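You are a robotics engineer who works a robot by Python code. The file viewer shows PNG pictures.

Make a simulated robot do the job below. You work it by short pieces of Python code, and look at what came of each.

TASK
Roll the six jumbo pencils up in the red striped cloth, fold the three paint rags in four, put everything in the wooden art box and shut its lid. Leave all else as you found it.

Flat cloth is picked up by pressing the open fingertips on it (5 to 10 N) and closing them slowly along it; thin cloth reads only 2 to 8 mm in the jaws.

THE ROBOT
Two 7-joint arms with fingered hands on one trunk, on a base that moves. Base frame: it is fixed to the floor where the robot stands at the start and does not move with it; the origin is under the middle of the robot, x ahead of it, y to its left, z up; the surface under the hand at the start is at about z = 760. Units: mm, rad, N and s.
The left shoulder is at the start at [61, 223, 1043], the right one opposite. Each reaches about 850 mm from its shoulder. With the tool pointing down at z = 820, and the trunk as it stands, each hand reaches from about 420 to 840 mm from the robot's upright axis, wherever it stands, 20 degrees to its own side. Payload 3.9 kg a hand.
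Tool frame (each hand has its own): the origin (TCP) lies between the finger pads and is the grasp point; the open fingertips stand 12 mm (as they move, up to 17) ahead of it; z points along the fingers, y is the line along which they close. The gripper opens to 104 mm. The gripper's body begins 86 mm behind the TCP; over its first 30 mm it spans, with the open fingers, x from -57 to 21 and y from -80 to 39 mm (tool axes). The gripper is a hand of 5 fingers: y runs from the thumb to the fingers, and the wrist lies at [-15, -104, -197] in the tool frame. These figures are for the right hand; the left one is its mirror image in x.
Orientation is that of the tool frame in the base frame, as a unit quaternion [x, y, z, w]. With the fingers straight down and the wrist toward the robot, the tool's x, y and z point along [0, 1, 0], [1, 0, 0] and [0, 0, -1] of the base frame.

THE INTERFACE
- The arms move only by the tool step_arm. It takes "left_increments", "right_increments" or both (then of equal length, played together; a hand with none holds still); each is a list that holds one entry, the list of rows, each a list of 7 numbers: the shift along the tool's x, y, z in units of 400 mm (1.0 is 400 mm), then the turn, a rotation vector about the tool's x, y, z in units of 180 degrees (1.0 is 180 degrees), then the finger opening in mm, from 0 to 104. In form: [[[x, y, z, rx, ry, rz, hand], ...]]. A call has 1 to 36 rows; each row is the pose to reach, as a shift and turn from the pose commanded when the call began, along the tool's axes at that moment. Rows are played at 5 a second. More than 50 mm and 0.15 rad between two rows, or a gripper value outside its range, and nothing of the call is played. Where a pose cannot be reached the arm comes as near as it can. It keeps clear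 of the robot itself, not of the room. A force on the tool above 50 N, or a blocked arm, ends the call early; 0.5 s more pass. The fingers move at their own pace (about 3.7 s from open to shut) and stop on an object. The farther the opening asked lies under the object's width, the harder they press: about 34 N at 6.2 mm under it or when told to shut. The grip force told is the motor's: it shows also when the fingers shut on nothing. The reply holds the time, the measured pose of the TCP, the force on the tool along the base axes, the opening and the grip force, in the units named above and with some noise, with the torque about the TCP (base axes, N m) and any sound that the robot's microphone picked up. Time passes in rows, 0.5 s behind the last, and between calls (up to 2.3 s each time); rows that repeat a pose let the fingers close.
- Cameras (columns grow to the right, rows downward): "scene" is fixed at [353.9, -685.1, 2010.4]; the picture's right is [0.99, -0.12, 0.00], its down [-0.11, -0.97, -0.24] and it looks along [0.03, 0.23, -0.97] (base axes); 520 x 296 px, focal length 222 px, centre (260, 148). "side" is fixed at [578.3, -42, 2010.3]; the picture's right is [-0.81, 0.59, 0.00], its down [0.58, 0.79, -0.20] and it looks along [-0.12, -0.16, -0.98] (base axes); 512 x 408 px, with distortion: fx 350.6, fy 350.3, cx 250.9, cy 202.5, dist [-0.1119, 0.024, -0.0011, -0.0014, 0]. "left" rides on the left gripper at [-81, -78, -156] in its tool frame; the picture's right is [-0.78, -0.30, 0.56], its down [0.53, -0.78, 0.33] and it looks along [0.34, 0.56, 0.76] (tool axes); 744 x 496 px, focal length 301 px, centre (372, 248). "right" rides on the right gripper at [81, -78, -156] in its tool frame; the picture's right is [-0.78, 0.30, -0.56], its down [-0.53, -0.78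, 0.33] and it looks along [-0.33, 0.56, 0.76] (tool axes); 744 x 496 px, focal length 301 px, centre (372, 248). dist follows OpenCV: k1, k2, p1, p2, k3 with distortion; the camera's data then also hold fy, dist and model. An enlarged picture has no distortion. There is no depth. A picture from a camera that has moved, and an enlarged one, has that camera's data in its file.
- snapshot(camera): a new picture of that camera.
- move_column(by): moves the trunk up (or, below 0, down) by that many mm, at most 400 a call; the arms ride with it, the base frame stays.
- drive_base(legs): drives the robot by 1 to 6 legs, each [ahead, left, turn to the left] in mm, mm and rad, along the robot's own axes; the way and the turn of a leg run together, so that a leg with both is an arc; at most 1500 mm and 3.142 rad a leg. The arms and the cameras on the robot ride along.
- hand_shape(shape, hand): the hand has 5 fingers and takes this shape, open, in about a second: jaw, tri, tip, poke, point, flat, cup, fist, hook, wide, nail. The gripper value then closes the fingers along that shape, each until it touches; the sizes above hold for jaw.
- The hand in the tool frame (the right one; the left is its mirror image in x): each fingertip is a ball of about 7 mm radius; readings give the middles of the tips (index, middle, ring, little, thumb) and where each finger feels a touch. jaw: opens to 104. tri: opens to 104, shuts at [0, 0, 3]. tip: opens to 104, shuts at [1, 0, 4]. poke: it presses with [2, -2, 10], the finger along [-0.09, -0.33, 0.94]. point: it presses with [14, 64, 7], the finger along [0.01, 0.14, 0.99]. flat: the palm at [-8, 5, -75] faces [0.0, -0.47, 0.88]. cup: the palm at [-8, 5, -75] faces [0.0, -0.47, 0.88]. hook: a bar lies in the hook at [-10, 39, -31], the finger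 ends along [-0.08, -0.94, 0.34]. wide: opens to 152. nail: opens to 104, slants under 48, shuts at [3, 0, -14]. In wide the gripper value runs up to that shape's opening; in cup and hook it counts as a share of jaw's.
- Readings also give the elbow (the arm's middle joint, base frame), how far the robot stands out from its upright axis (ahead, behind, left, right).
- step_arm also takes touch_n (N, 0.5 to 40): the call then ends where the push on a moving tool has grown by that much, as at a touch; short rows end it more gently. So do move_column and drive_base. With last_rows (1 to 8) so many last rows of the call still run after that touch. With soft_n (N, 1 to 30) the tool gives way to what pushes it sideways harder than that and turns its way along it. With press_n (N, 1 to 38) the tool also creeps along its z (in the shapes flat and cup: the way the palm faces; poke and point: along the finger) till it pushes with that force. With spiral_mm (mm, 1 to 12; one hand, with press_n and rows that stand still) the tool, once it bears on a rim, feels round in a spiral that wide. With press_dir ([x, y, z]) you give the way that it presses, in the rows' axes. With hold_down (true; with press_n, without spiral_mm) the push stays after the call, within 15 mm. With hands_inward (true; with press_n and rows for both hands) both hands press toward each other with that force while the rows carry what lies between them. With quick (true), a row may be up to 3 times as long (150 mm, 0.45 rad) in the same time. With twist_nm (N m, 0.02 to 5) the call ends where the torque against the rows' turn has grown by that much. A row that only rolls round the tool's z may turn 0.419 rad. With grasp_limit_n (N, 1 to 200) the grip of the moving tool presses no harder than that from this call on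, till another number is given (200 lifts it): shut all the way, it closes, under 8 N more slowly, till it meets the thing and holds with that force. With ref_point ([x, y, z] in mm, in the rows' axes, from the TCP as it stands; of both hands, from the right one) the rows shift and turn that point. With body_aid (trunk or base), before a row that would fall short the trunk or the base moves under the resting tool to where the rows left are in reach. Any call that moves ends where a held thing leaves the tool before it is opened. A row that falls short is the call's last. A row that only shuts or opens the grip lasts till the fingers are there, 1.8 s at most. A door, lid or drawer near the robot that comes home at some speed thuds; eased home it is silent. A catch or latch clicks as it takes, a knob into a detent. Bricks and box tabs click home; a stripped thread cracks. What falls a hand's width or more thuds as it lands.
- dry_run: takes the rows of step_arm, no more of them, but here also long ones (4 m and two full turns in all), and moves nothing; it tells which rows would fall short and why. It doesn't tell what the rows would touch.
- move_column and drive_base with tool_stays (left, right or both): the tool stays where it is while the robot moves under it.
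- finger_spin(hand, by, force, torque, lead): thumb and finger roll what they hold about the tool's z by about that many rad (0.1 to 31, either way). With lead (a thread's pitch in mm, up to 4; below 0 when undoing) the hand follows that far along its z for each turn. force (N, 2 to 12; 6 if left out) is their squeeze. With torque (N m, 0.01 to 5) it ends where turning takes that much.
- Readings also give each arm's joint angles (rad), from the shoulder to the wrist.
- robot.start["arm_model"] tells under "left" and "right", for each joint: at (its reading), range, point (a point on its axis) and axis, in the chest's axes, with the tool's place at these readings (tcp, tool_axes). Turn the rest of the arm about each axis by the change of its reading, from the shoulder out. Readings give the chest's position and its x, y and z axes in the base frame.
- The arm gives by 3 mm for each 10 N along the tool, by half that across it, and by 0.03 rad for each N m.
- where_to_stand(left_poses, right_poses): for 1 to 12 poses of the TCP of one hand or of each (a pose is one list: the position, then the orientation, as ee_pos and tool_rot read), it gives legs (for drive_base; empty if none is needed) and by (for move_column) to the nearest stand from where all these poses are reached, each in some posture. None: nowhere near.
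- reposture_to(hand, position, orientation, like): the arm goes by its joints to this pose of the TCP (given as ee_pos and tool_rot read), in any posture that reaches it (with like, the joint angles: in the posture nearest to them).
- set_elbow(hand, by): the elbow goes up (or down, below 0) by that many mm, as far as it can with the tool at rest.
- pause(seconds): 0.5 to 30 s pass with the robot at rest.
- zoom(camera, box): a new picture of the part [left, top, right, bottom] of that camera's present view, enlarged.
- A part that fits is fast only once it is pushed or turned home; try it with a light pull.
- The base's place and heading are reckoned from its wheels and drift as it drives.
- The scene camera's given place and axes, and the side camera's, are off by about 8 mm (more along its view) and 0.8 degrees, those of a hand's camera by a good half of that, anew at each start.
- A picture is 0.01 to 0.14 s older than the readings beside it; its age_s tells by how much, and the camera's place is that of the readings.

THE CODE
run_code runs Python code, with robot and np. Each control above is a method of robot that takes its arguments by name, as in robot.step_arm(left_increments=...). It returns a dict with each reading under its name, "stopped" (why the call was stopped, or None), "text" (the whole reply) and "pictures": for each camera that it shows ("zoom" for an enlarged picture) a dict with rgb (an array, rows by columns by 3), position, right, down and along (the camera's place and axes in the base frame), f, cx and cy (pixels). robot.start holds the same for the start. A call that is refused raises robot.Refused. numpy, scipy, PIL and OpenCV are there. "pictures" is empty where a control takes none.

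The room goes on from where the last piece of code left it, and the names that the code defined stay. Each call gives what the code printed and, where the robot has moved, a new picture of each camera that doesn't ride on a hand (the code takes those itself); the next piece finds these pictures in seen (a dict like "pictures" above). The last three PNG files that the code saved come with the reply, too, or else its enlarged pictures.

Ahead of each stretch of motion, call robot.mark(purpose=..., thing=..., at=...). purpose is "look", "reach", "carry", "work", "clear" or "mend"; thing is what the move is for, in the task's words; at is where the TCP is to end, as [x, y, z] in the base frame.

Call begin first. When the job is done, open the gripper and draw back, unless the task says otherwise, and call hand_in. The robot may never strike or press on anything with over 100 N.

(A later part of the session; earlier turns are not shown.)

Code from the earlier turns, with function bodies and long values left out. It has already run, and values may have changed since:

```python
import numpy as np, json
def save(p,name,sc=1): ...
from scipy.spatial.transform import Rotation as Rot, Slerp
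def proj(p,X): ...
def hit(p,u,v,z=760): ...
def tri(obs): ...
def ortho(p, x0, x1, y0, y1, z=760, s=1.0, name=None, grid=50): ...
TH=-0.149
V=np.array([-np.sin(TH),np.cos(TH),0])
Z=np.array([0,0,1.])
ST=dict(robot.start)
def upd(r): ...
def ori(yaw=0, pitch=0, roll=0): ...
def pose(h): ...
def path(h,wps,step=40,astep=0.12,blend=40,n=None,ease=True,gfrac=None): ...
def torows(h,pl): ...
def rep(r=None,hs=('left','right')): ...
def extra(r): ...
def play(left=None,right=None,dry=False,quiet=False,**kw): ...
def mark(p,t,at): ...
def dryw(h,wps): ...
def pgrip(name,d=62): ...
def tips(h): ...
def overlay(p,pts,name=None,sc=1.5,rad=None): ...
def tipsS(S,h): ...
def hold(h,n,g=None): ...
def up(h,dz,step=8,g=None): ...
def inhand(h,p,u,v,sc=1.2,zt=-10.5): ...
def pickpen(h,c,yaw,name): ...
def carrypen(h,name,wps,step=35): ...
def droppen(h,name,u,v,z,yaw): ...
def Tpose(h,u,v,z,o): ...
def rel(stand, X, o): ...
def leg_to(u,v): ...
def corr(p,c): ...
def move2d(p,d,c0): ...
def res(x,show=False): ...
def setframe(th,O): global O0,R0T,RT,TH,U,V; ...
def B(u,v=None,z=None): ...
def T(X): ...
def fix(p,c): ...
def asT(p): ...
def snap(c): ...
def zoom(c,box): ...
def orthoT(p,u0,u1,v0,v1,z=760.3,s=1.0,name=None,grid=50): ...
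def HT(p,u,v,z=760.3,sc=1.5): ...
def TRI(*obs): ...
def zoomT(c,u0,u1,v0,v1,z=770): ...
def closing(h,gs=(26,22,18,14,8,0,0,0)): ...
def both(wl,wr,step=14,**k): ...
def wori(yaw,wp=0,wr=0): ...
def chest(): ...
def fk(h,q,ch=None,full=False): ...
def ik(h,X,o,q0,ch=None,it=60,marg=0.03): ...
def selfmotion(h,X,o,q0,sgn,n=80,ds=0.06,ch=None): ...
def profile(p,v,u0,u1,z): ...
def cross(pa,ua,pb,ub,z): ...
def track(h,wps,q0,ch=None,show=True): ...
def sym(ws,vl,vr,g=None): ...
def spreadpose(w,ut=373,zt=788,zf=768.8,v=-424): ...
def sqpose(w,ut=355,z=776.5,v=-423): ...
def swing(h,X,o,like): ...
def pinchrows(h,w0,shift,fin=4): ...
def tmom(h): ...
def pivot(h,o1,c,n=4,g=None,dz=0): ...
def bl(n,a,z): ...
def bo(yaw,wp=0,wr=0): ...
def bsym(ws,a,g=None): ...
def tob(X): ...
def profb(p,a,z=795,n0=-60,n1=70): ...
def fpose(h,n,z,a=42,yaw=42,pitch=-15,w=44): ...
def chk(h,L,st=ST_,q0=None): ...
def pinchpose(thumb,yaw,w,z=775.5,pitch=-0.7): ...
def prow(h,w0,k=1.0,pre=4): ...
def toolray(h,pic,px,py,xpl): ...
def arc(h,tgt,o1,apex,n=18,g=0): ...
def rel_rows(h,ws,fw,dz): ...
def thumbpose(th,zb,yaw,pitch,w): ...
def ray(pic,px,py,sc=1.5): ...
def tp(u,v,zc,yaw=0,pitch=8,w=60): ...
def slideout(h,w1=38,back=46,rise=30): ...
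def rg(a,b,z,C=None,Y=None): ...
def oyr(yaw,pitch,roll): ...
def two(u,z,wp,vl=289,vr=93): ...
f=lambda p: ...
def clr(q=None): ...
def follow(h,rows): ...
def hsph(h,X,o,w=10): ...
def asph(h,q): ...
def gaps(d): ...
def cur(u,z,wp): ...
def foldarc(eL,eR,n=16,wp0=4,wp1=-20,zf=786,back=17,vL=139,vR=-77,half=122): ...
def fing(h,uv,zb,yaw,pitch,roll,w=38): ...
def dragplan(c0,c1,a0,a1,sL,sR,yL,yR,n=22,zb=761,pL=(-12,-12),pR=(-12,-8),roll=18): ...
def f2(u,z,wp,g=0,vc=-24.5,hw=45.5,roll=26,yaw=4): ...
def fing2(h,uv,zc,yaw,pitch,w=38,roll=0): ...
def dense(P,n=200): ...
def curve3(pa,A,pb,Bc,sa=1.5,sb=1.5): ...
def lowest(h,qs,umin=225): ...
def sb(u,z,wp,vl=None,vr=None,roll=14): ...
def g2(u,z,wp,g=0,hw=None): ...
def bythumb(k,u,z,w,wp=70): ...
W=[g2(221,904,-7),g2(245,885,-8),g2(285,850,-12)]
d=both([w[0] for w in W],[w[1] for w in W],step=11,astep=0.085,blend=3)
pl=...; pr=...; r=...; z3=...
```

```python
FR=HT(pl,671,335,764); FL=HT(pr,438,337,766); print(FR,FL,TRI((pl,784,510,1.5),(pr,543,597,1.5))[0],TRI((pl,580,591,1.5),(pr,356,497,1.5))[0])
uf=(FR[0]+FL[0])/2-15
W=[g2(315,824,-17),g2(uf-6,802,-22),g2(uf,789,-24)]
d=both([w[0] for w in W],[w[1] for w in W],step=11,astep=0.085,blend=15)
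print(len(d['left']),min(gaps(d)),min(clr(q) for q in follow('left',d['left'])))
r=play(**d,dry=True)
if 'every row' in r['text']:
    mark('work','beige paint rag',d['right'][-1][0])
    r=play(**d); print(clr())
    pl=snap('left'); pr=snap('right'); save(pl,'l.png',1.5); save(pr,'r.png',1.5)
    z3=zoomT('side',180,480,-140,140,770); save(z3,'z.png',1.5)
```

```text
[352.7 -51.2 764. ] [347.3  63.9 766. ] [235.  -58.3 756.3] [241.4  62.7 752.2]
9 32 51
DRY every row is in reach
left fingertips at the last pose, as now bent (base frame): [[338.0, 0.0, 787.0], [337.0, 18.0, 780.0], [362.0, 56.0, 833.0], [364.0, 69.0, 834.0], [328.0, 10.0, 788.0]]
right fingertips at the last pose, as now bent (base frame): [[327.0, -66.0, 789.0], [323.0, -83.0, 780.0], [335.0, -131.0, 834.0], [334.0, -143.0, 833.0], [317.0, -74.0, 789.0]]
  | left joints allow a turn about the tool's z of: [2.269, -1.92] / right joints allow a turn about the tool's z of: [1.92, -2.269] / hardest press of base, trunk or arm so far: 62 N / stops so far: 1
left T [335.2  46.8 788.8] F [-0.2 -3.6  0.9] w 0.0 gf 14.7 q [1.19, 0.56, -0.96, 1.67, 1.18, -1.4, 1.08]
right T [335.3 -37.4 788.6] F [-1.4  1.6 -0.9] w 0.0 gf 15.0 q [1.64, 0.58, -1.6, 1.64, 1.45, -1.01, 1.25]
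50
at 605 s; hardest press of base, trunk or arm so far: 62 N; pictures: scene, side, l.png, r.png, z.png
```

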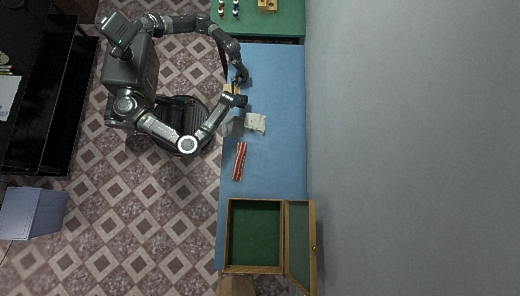

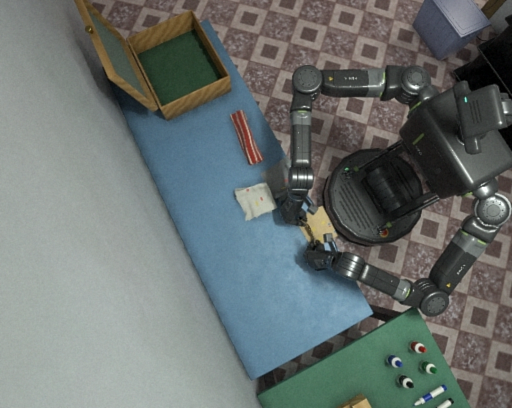

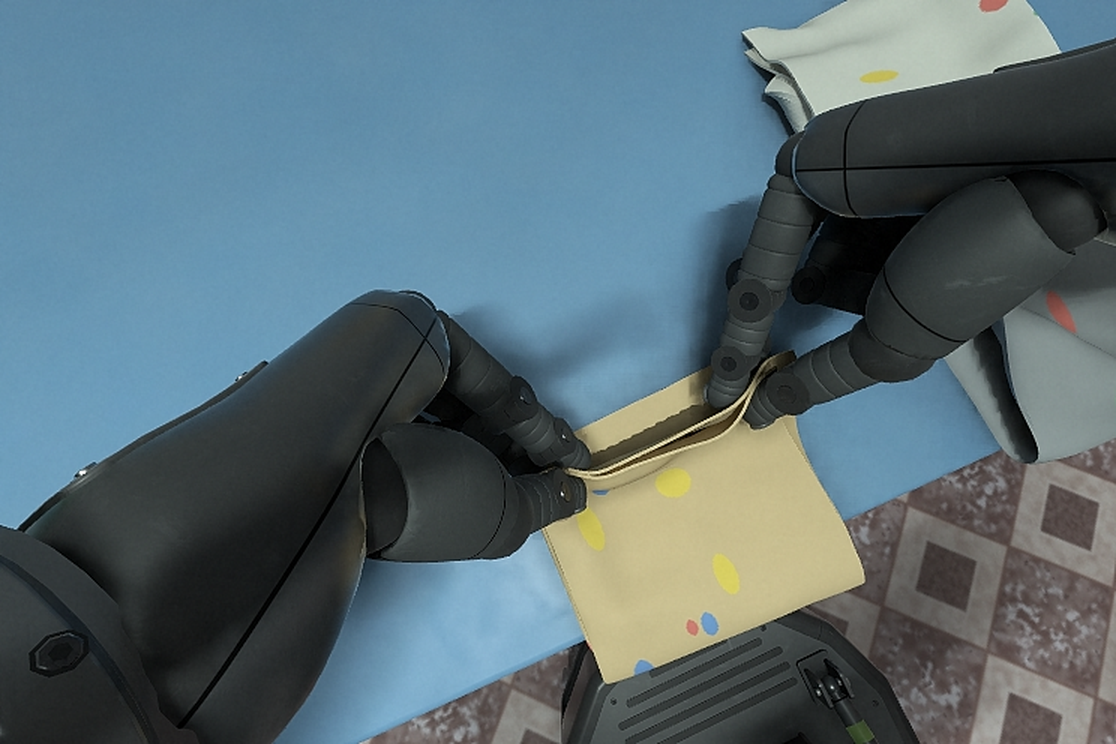

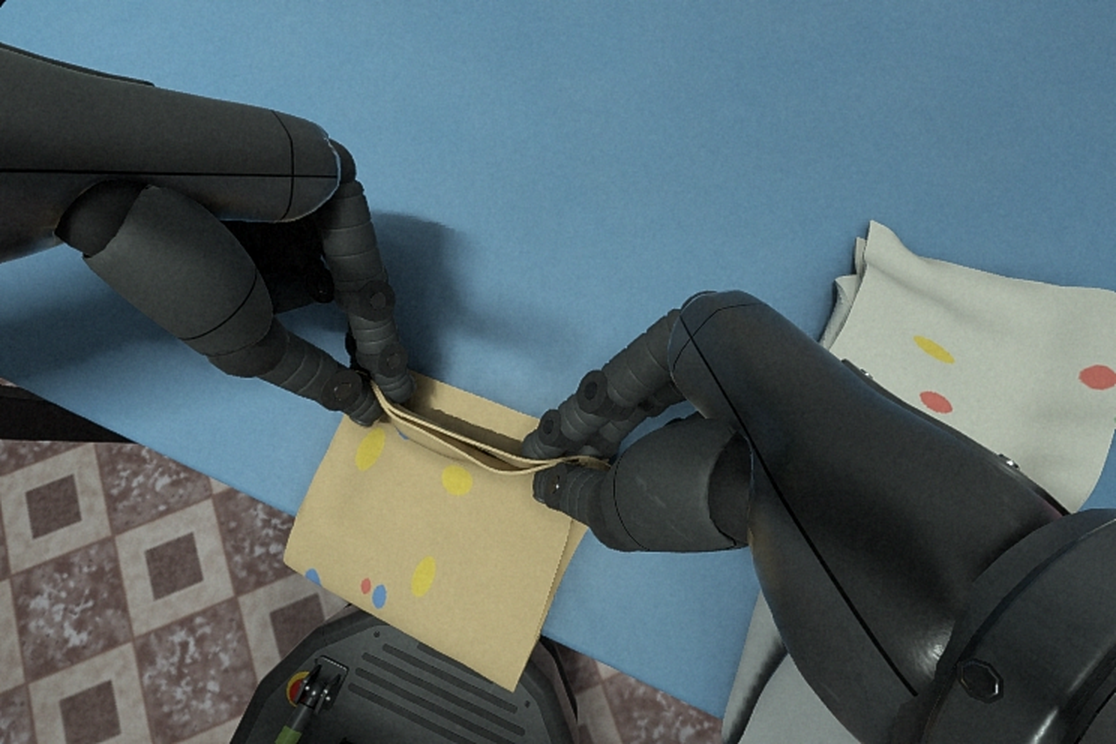

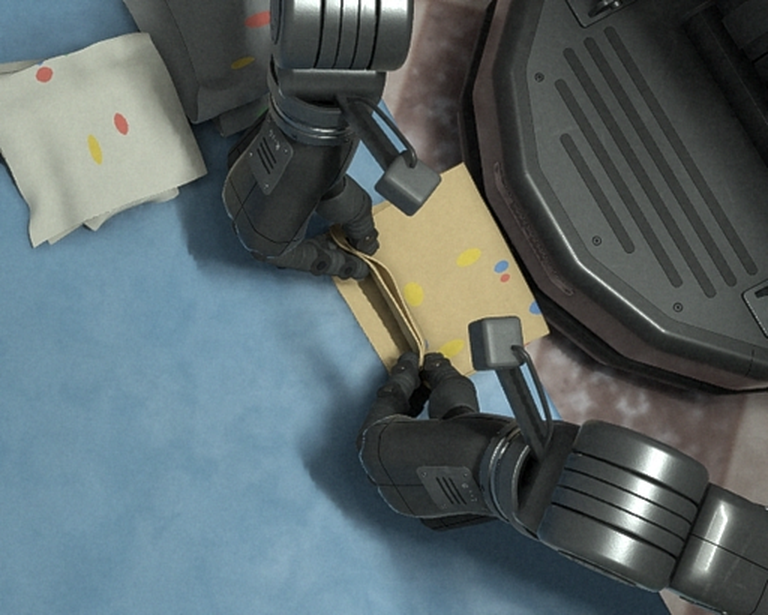

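```python
ws=[6,11.5,17,22.5,28,33,38,40]; fw=[2,5,9,13,17,19,18,10]; dz=[0,1,2,3,9,22,42,60]
d=dict(left=rel_rows('left',ws,fw,dz),right=rel_rows('right',ws,fw,dz))
print(gaps(d),[clr(q) for q in follow('left',d['left'])])
r=play(**d,dry=True)
if 'every row' in r['text']:
    mark('clear','beige paint rag',d['right'][-1][0])
    r=play(**d)
    pl=snap('left'); pr=snap('right'); save(pl,'l.png',1.5); save(pr,'r.png',1.5)
    z3=zoomT('side',200,540,-330,100,770); save(z3,'z.png',1.5)
```

```text
[33, 32, 32, 31, 30, 30, 30, 31] [51, 52, 54, 55, 59, 65, 73, 78]
DRY every row is in reach
left fingertips at the last pose, as now bent (base frame): [[347.0, -2.0, 847.0], [347.0, 15.0, 840.0], [372.0, 53.0, 893.0], [373.0, 67.0, 894.0], [338.0, 7.0, 848.0]]
right fingertips at the last pose, as now bent (base frame): [[338.0, -67.0, 849.0], [333.0, -83.0, 840.0], [345.0, -132.0, 894.0], [344.0, -144.0, 893.0], [327.0, -75.0, 849.0]]
  | left joints allow a turn about the tool's z of: [2.269, -1.92] / right joints allow a turn about the tool's z of: [1.745, -2.269] / hardest press of base, trunk or arm so far: 62 N / stops so far: 1
left T [344.2  46.1 849.2] F [ 0.2 -1.   0.6] w 39.9 gf 0.0 q [1.32, 0.54, -0.94, 1.65, 1.26, -1.5, 1.1]
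right T [344.1 -36.5 848.9] F [-1.7 -1.1 -0.7] w 38.6 gf 0.1 q [1.74, 0.57, -1.56, 1.62, 1.55, -1.1, 1.23]
at 608 s; hardest press of base, trunk or arm so far: 62 N; pictures: scene, side, l.png, r.png, z.png
```

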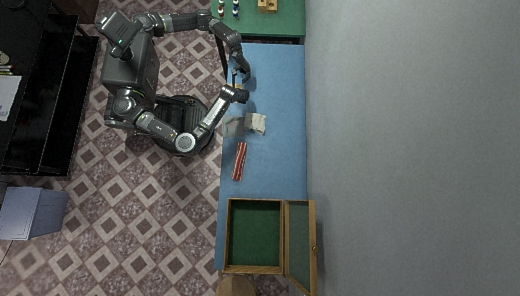

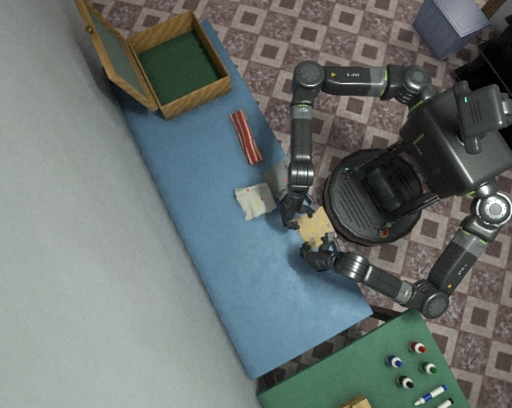

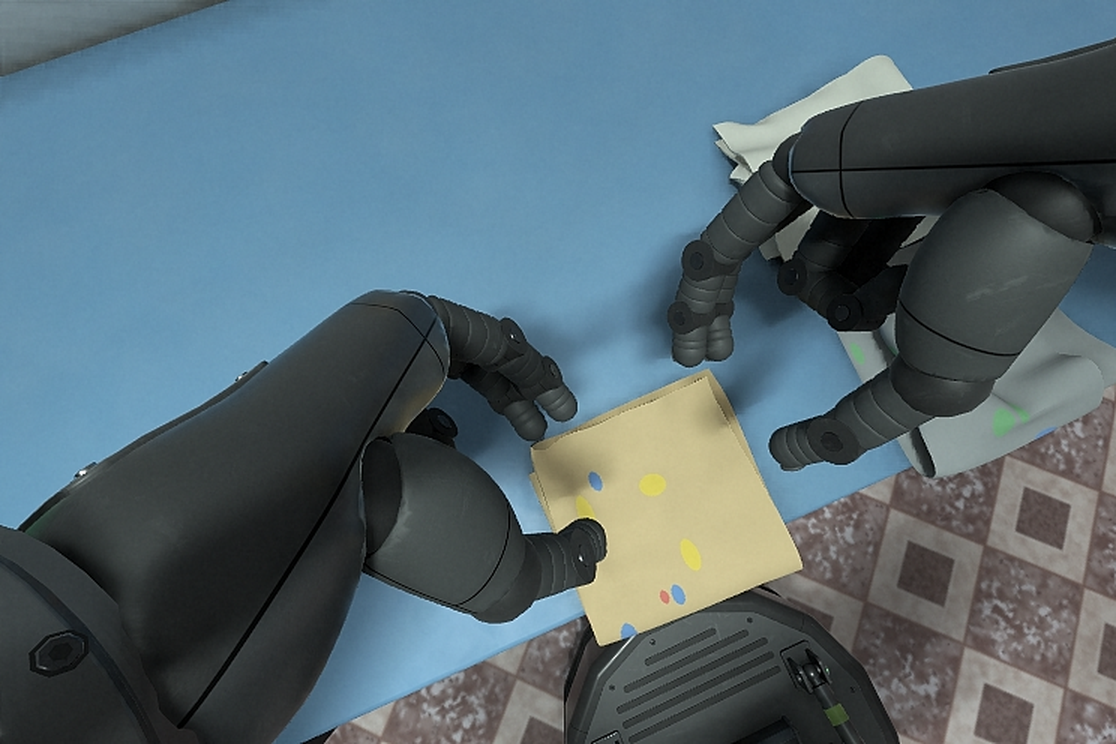

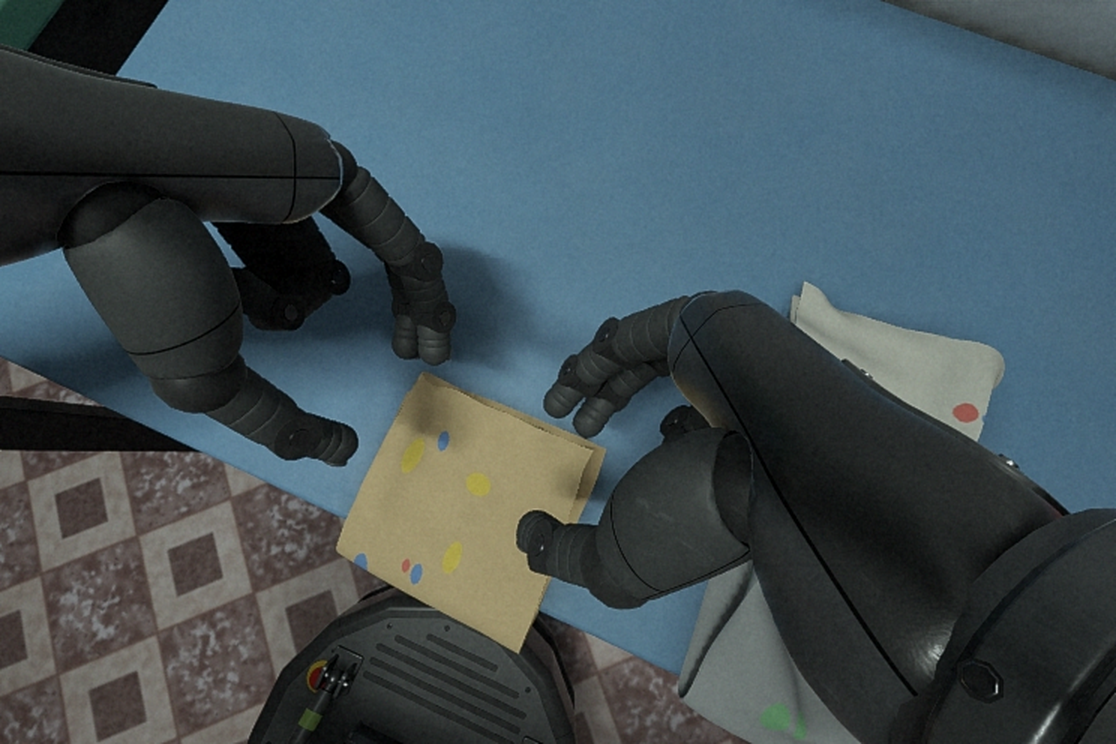

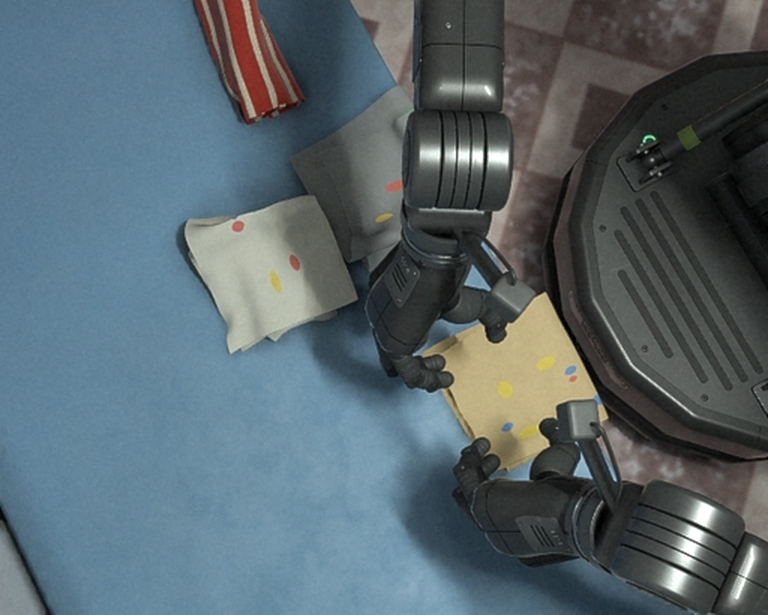

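```python
print('beige',TRI((pl,803,568,1.5),(pr,518,654,1.5))[0],TRI((pl,599,645,1.5),(pr,336,549,1.5))[0],TRI((pl,709,369,1.5),(pr,606,448,1.5))[0])
def one(h,u,v,z,wp,g=0,roll=10,yaw=0):
    s=1 if h=='right' else -1
    return (B(u,v,z),Rot.from_rotvec(Z*np.radians(yaw))*Rot.from_rotvec(-V*np.radians(wp))*oyr(0,0,s*roll),g)
wl=[one('left',275,35,830,15,50,20),one('left',220,15,790,45,62,14),one('left',196,5,757,70,66)]
wr=[one('right',285,-130,840,10,50,20),one('right',225,-190,795,45,62,14),one('right',196,-205,757,70,66)]
d=both(wl,wr,step=35,astep=0.11,blend=25)
print(len(d['left']),gaps(d)); c=[clr(q) for q in follow('left',d['left'])]; print(c)
for h in d: print(follow(h,d[h])[-1].round(2),max(q[3] for q in follow(h,d[h])))
r=play(**d,dry=True)
za=zoomT('scene',150,760,-1300,-560,800); save(za,'l.png',1.5)
zb=zoomT('side',280,760,-1000,-580,850); save(zb,'r.png',1.5)
```

```text
beige [239.3 -56.5 765.4] [245.2  64.1 757.1] [361.1 -59.  765.7]
17 [35, 42, 49, 56, 62, 68, 71, 70, 69, 69, 69, 68, 64, 60, 55, 52, 51]
[76, 69, 64, 60, 55, 50, 44, 36, 32, 32, 38, 46, 56, 64, 72, 77, 80]
[ 0.7  0.5 -1.8  2.  -1.5 -1.6  1.8] 2.419940593291973
[ 0.8  1.  -1.9  2.1 -1.5 -1.6  2.2] 2.48327
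DRY right hand would fall short: row 10, 11, 12 (row 10: joint 4 at its end (1 is at the shoulder); short by 13.0 mm and 0.087 rad; another posture of the arm reaches the last pose; with body_aid the robot looks for a place from which the rows are in reach)
left fingertips at the last pose, as now bent (base frame): [[204.0, -25.0, 782.0], [209.0, -9.0, 781.0], [150.0, 27.0, 768.0], [147.0, 41.0, 769.0], [187.0, -13.0, 730.0]]
right fingertips at the last pose, as now bent (base frame): [[176.0, -214.0, 783.0], [176.0, -232.0, 782.0], [108.0, -249.0, 770.0], [103.0, -261.0, 770.0], [156.0, -221.0, 732.0]]
at 608 s; hardest press of base, trunk or arm so far: 62 N; pictures: scene, side, l.png, r.png
```

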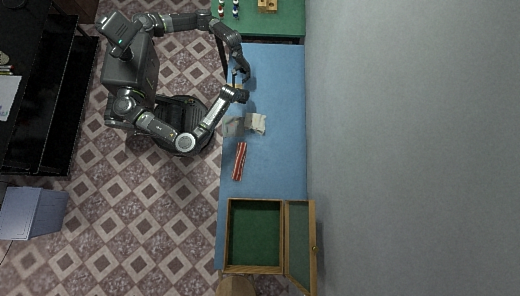

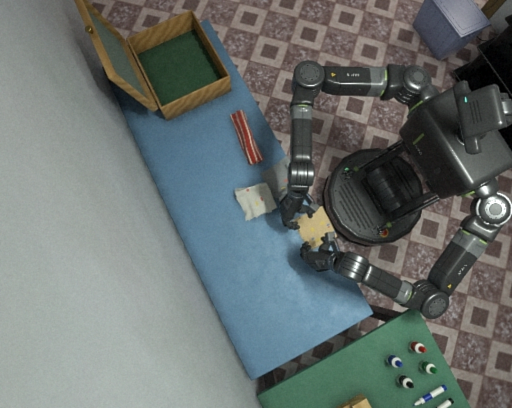

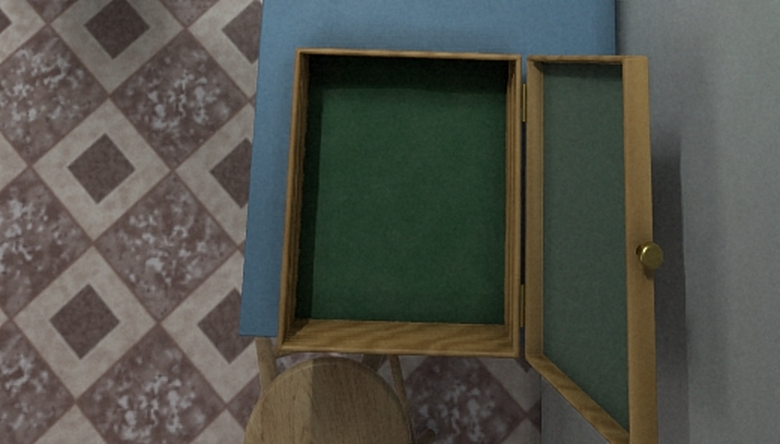

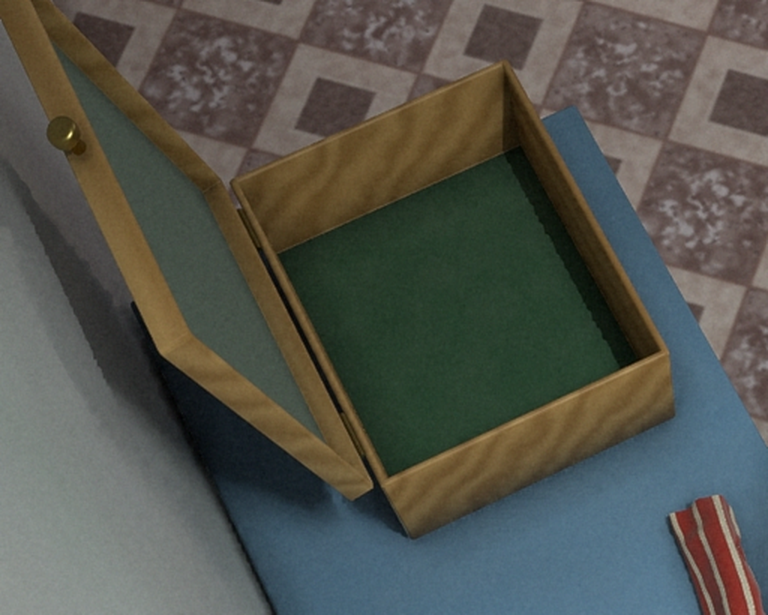

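```python
mark('reach','beige and grey paint rags',one('right',196,-205,757,70)[0])
r=upd(robot.drive_base(legs=[leg_to(-225,-100)])); rep(r,('left','right'))
x,y,th=ST['robot x, y, heading']; print(T(np.array([x,y,0])),th-TH)
wl=[one('left',262,-10,830,15,50,20),one('left',218,3,790,45,62,14),one('left',196,5,757,70,66)]
wr=[one('right',268,-170,838,12,50,20),one('right',220,-198,793,45,62,14),one('right',196,-205,757,70,66)]
d=both(wl,wr,step=35,astep=0.11,blend=25)
print(len(d['left']),gaps(d)); c=[clr(q) for q in follow('left',d['left'])]; print(c)
r=play(**d,dry=True)
if 'every row' in r['text'] and min(c)>35 and min(gaps(d))>20:
    r=play(**d); print(clr())
    pl=snap('left'); pr=snap('right'); save(pl,'l.png',1.5); save(pr,'r.png',1.5)
    z3=zoomT('side',220,530,-310,80,770); save(z3,'z.png',2)
```

```text
left T [313.6 -46.  849.8] F [ 0.5 -1.2  0.5] w 39.9 gf 0.0 q [1.32, 0.54, -0.94, 1.65, 1.26, -1.5, 1.1]
right T [ 314.  -129.5  849.3] F [-1.9 -1.5 -0.7] w 38.6 gf 0.0 q [1.74, 0.57, -1.56, 1.62, 1.55, -1.11, 1.23]
[-221.  -106.2    0. ] -0.005088553881299612
17 [33, 38, 43, 48, 53, 57, 61, 61, 62, 63, 64, 64, 61, 57, 54, 52, 51]
[125, 115, 107, 102, 99, 99, 101, 104, 111, 121, 133, 147, 159, 169, 177, 182, 184]
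DRY every row is in reach
left fingertips at the last pose, as now bent (base frame): [[205.0, -25.0, 781.0], [210.0, -9.0, 780.0], [151.0, 27.0, 767.0], [148.0, 41.0, 768.0], [188.0, -13.0, 729.0]]
right fingertips at the last pose, as now bent (base frame): [[177.0, -214.0, 781.0], [177.0, -232.0, 780.0], [109.0, -248.0, 768.0], [104.0, -260.0, 768.0], [158.0, -220.0, 731.0]]
  | left joints allow a turn about the tool's z of: [4.538, -2.793] / right joints allow a turn about the tool's z of: [2.793, -4.712] / hardest press of base, trunk or arm so far: 62 N / stops so far: 1
left T [197.3   6.4 756.4] F [-2.9  0.7 -3.1] w 64.7 gf 0.0 q [0.41, 0.78, -1.35, 2.07, -1.57, -1.26, 1.97]
right T [ 196.5 -204.5  756.9] F [ 2.4 -2.8  1.6] w 64.3 gf 0.1 q [0.97, 0.7, -2.01, 2.06, -1.34, -1.7, 2.0]
188
at 614 s; hardest press of base, trunk or arm so far: 62 N; pictures: scene, side, l.png, r.png, z.png
```

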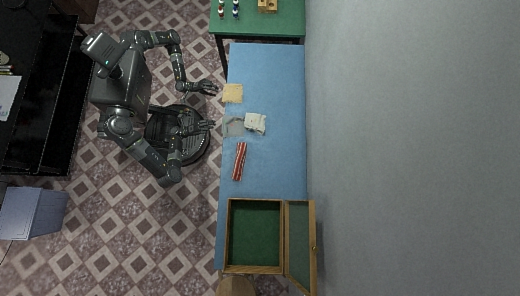

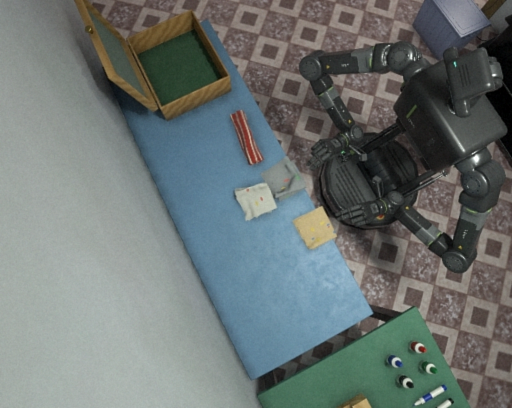

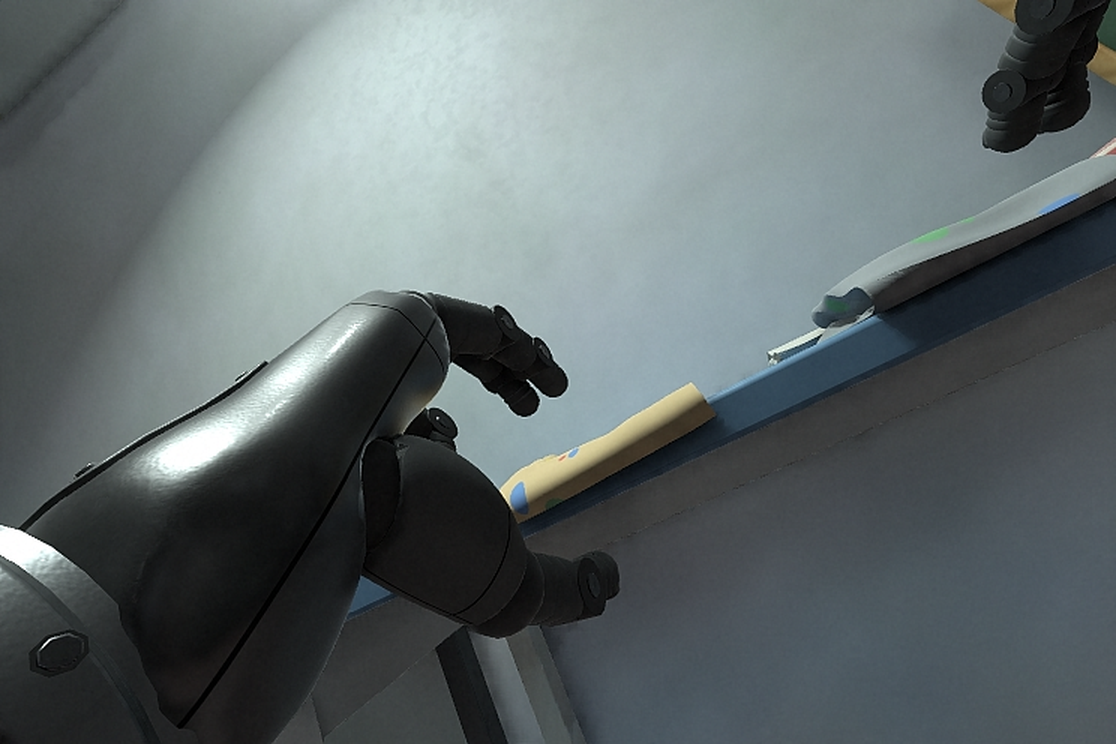

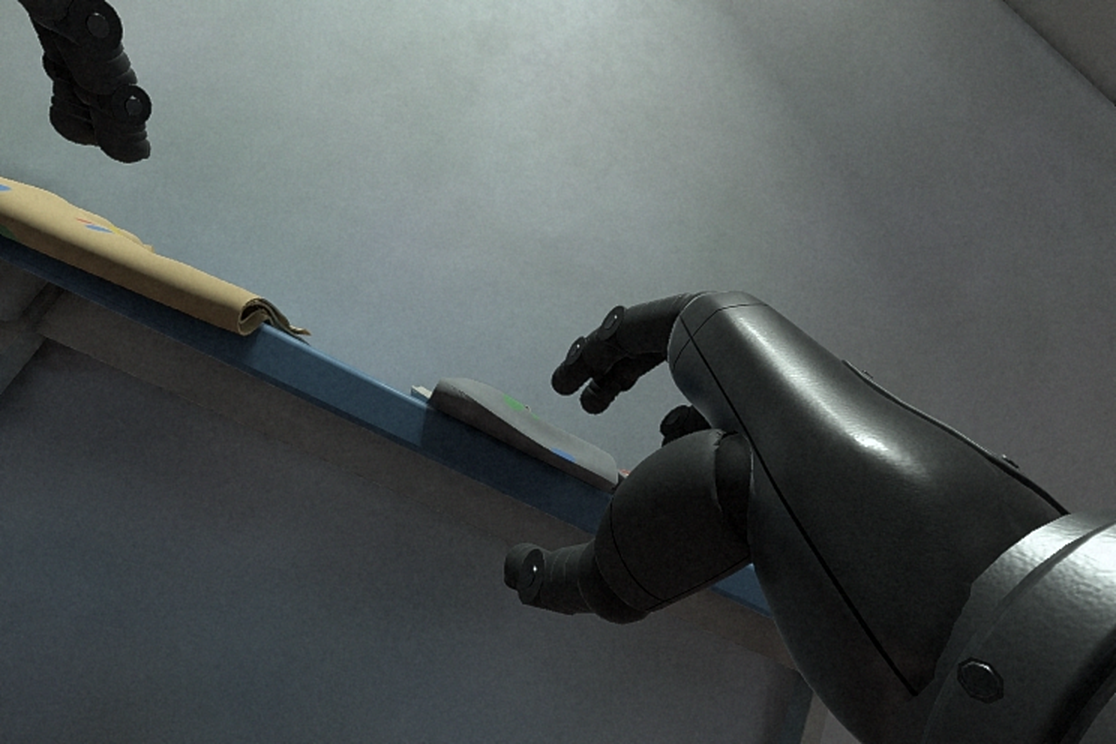

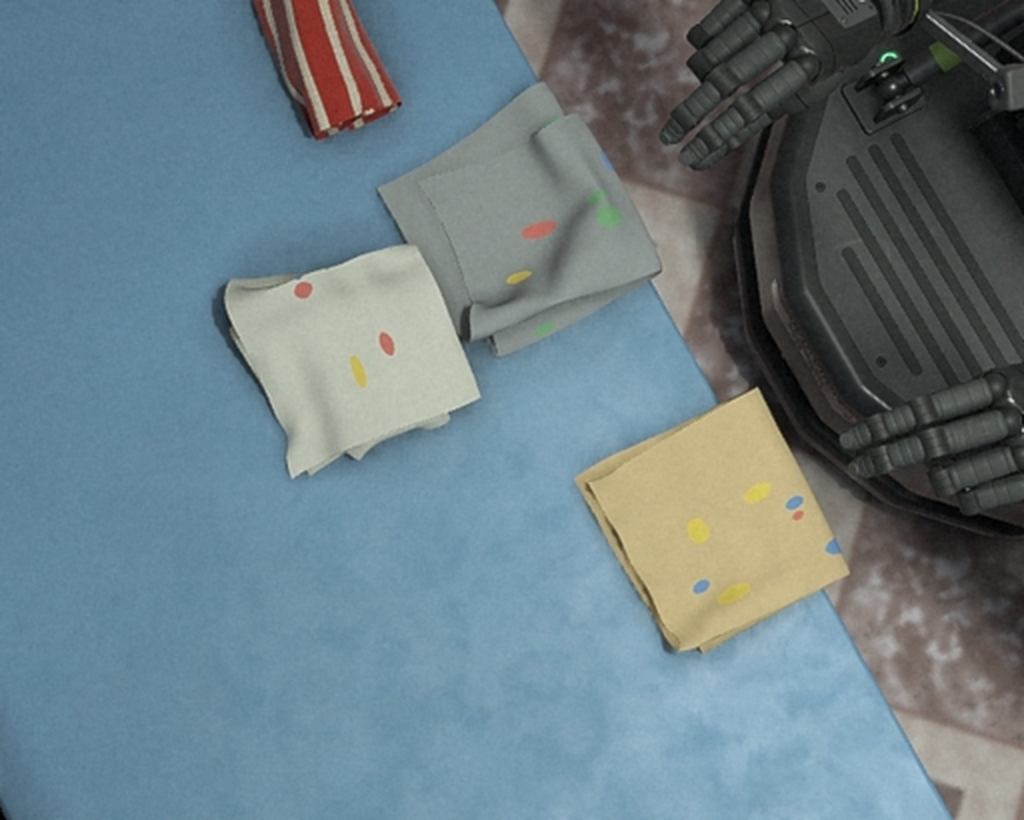

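```python
print('beige NR top',TRI((pl,692,382,1.5),(pr,252,297,1.5)),'bottom',TRI((pl,717,416,1.5),(pr,243,336,1.5)))
print('beige blue',TRI((pl,519,498,1.5),(pr,0,187,1.5)),'spots',TRI((pl,573,452,1.5),(pr,98,228,1.5)))
print('grey green',TRI((pl,930,237,1.5),(pr,514,403,1.5)),'blue',TRI((pl,1060,204,1.5),(pr,563,455,1.5)),'NL top',TRI((pl,858,289,1.5),(pr,440,379,1.5)))
for nm,x,y,z in[('beige NR',757,387,765),('beige NL',850,574,760),('beige FR',574,480,763),('beige FL',678,651,772),('grey NL',661,272,770),('grey top NR',577,114,775),('grey NR',543,82,768),('grey FR',377,189,763),('grey top FR',419,181,765),('grey green',609,216,782),('grey blue',608,163,770),('edge',540,80,759),('edge',714,400,759),('edge',900,730,759)]:
    print(nm,HT(z3,x,y,z,2).round(1))
tt=np.vstack([T(tips('left'))[:2],T(tips('right'))[:2]]); print(proj(asT(z3),tt)*2)
# table edge from the hand cameras: top edge of the blue face
for p,pts in((pl,[(740,385),(780,362)]),(pr,[(300,344),(390,388)])):
    for x,y in pts:
        a=asT(p); X=HT(p,x,y,759); print(X.round(1),end=' ')
```

```text
beige NR top (array([239.3, -56.9, 766.4]), [1.8228293484563547, 1.8228293484562899]) bottom (array([247.9, -59.7, 748.7]), [0.8592435174707554, 0.8592435174707078])
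beige blue (array([249.7,  48.7, 757.1]), [1.9189423815891795, 1.9189423815889617]) spots (array([248.4,  11.3, 763.1]), [1.1038249574517245, 1.1038249574518146])
grey green (array([ 270.7, -188. ,  782. ]), [0.7449740276467337, 0.7449740276466696]) blue (array([ 250.4, -221.6,  766.4]), [1.0262945263270202, 1.0262945263270642]) NL top (array([ 260.3, -145.1,  773.7]), [0.9471752300076315, 0.9471752300075293])
beige NR [239.7 -52.1 765. ]
beige NL [246.4  69.5 760. ]
beige FR [362.7 -54.3 763. ]
beige FL [359.8  61.3 772. ]
grey NL [ 256.6 -139.2  770. ]
grey top NR [ 254.1 -248.   775. ]
grey NR [ 260.7 -277.2  768. ]
grey FR [ 381.5 -265.9  763. ]
grey top FR [ 356.9 -258.   765. ]
grey green [ 270.1 -181.8  782. ]
grey blue [ 251.4 -213.3  770. ]
edge [ 259.4 -281.5  759. ]
edge [264.7 -57.7 759. ]
edge [266.6 160.7 759. ]
[[848.5 430.2]
 [859.5 458.3]
 [685.6 147.6]
 [666.8 126.2]]
[270.7 -78.5 759. ] [242.6 -94.9 759. ] [302.  -66.1 759. ] [ 296. -122.  759.]
at 614 s; hardest press of base, trunk or arm so far: 62 N; pictures: none, as the robot has not moved
```

```python
def byfing(h,u,v,z,wp,w,roll=10):
    X,o,_=one(h,0,0,0,wp,0,roll); return (B(u,v,z)-o.apply([0,w/2+8,3.8]),o,w)
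def edgepick(h,v,uf,zp=768.7,ue=266,zover=803):
    ap=[byfing(h,uf-22,v,zover,64,66),byfing(h,uf,v,zover-8,62,66),byfing(h,uf,v,zp,62,66)]
    pull=[byfing(h,uf+(ue-uf)*t,v,zp,62,66) for t in(0,.25,.6,.9,1)]
    cl=[]
    for w in [60.5,55,49.5,44,38.5,33,27.5,22,16.5,11,5.5,0,0,0]:
        t=1-w/66; cl.append(byfing(h,ue+(255.5-ue)*min(1,t*1.15),v,zp+2.5*t,62+8*t,w))
    return ap,pull,cl
aL,pLr,cL=edgepick('left',4,280); aR,pRr,cR=edgepick('right',-203,287)
d1=both(aL,aR,step=14,blend=10)
d2=dict(left=pLr+cL,right=pRr+cR)
print([T(X+o.apply([0,-w/2-8,2.8])).round().tolist() for X,o,w in d1['right'][-3:]+d2['right'][::2]])
r=play(left=d1['left']+d2['left'],right=d1['right']+d2['right'],dry=True)
if 'every row' in r['text']:
    mark('reach','beige and grey paint rags',d2['right'][-1][0])
    r=play(**d1)
    print(T(tips('left'))[:2].round(1),T(tips('right'))[:2].round(1))
    pl=snap('left'); pr=snap('right'); save(pl,'l.png',1.5); save(pr,'r.png',1.5)
```

```text
[[248.0, -203.0, 711.0], [248.0, -203.0, 701.0], [248.0, -203.0, 697.0], [248.0, -203.0, 697.0], [235.0, -203.0, 697.0], [227.0, -203.0, 697.0], [231.0, -203.0, 706.0], [235.0, -203.0, 716.0], [239.0, -203.0, 726.0], [242.0, -203.0, 736.0], [245.0, -203.0, 746.0], [249.0, -203.0, 757.0], [249.0, -203.0, 757.0]]
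DRY every row is in reach
left fingertips at the last pose, as now bent (base frame): [[260.0, -35.0, 802.0], [265.0, -19.0, 801.0], [202.0, 18.0, 776.0], [199.0, 31.0, 776.0], [235.0, -22.0, 726.0]]
right fingertips at the last pose, as now bent (base frame): [[233.0, -221.0, 801.0], [233.0, -238.0, 800.0], [162.0, -255.0, 776.0], [157.0, -267.0, 776.0], [205.0, -226.0, 726.0]]
  | left joints allow a turn about the tool's z of: [5.061, -2.443] / right joints allow a turn about the tool's z of: [2.793, -5.061] / hardest press of base, trunk or arm so far: 62 N / stops so far: 1
left T [257.1   4.1 735.2] F [-2.9  0.8 -0.4] w 65.3 gf 0.1 q [0.51, 0.74, -1.28, 1.99, -1.32, -1.13, 1.94]
right T [ 264.8 -203.   735.1] F [ 1.9 -2.4  3.5] w 65.1 gf 0.1 q [1.05, 0.7, -1.92, 1.96, -1.09, -1.51, 2.1]
[[277.7  -5.9 769. ]
 [281.2  11.6 769. ]] [[ 285.3 -193.1  769. ]
 [ 289.2 -210.6  768.4]]
at 616 s; hardest press of base, trunk or arm so far: 62 N; pictures: scene, side, l.png, r.png
```

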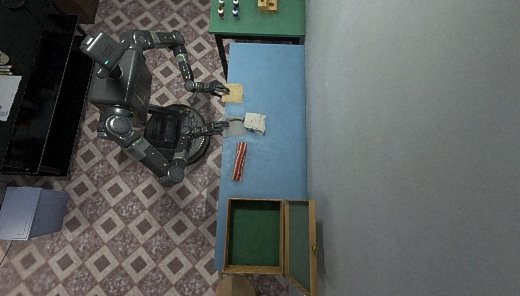

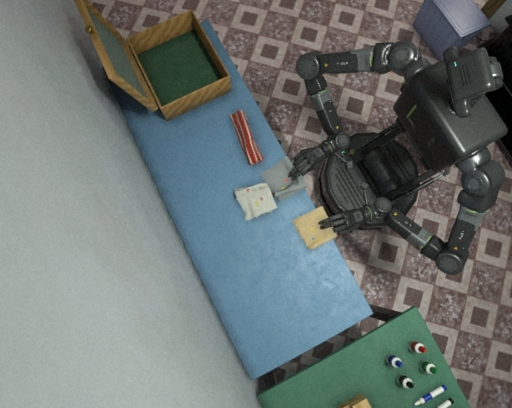

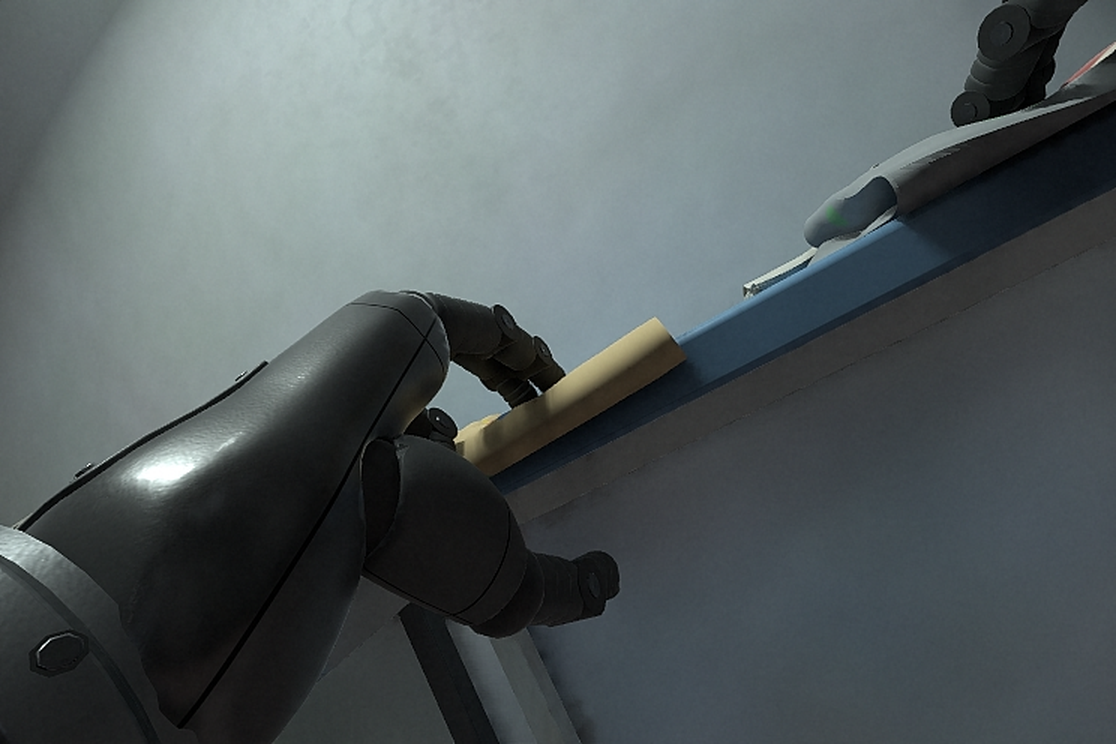

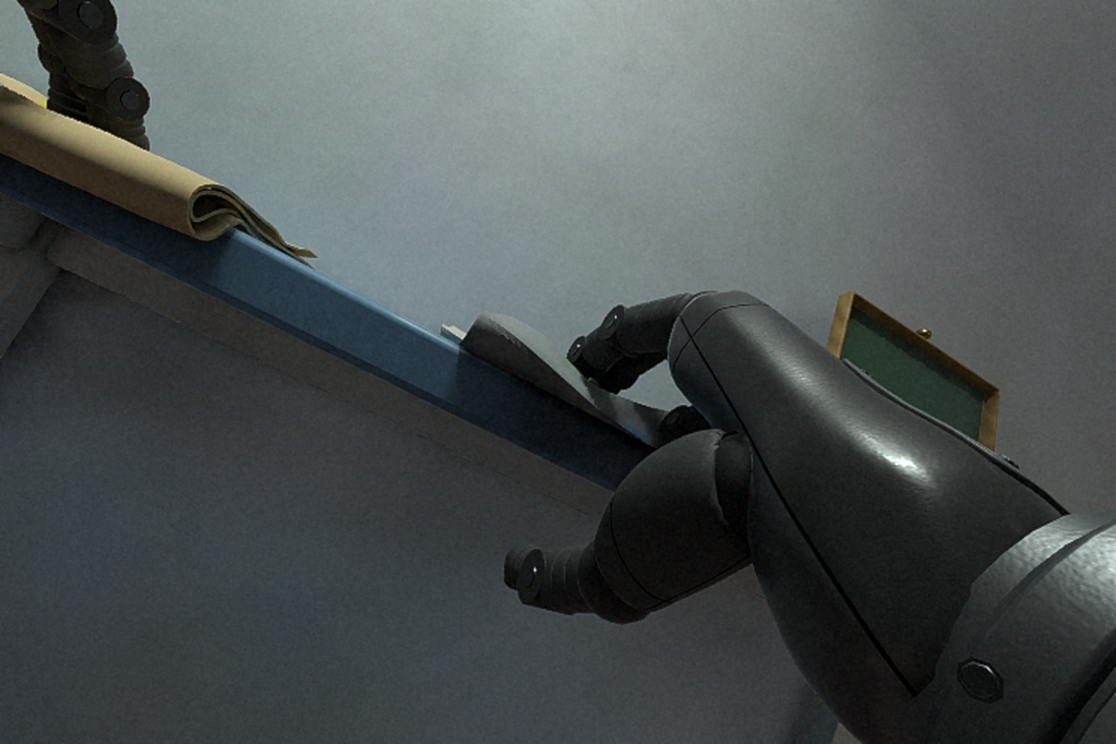

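```python
aL,pLr,cL=edgepick('left',4,280,zp=768.2); aR,pRr,cR=edgepick('right',-203,287,zp=767.7)
d2=dict(left=pLr+cL,right=pRr+cR)
mark('reach','beige and grey paint rags',d2['right'][-1][0])
r=play(**d2,grasp_limit_n=15)
pl=snap('left'); pr=snap('right'); save(pl,'l.png',1.5); save(pr,'r.png',1.5)
z3=zoomT('side',190,500,-310,80,770); save(z3,'z.png',2)
```

```text
| left joints allow a turn about the tool's z of: [4.712, -2.618] / right joints allow a turn about the tool's z of: [2.793, -4.887] / hardest press of base, trunk or arm so far: 62 N / stops so far: 1
left T [249.1   5.1 766. ] F [-4.   0.8  2. ] w 0.0 gf 15.2 q [0.51, 0.75, -1.3, 2.01, -1.46, -1.18, 1.98]
right T [ 248.8 -203.6  763.8] F [ 1.9 -2.9  2.3] w 0.0 gf 0.0 q [1.04, 0.7, -1.94, 2.0, -1.23, -1.59, 2.06]
at 622 s; hardest press of base, trunk or arm so far: 62 N; pictures: scene, side, l.png, r.png, z.png
```

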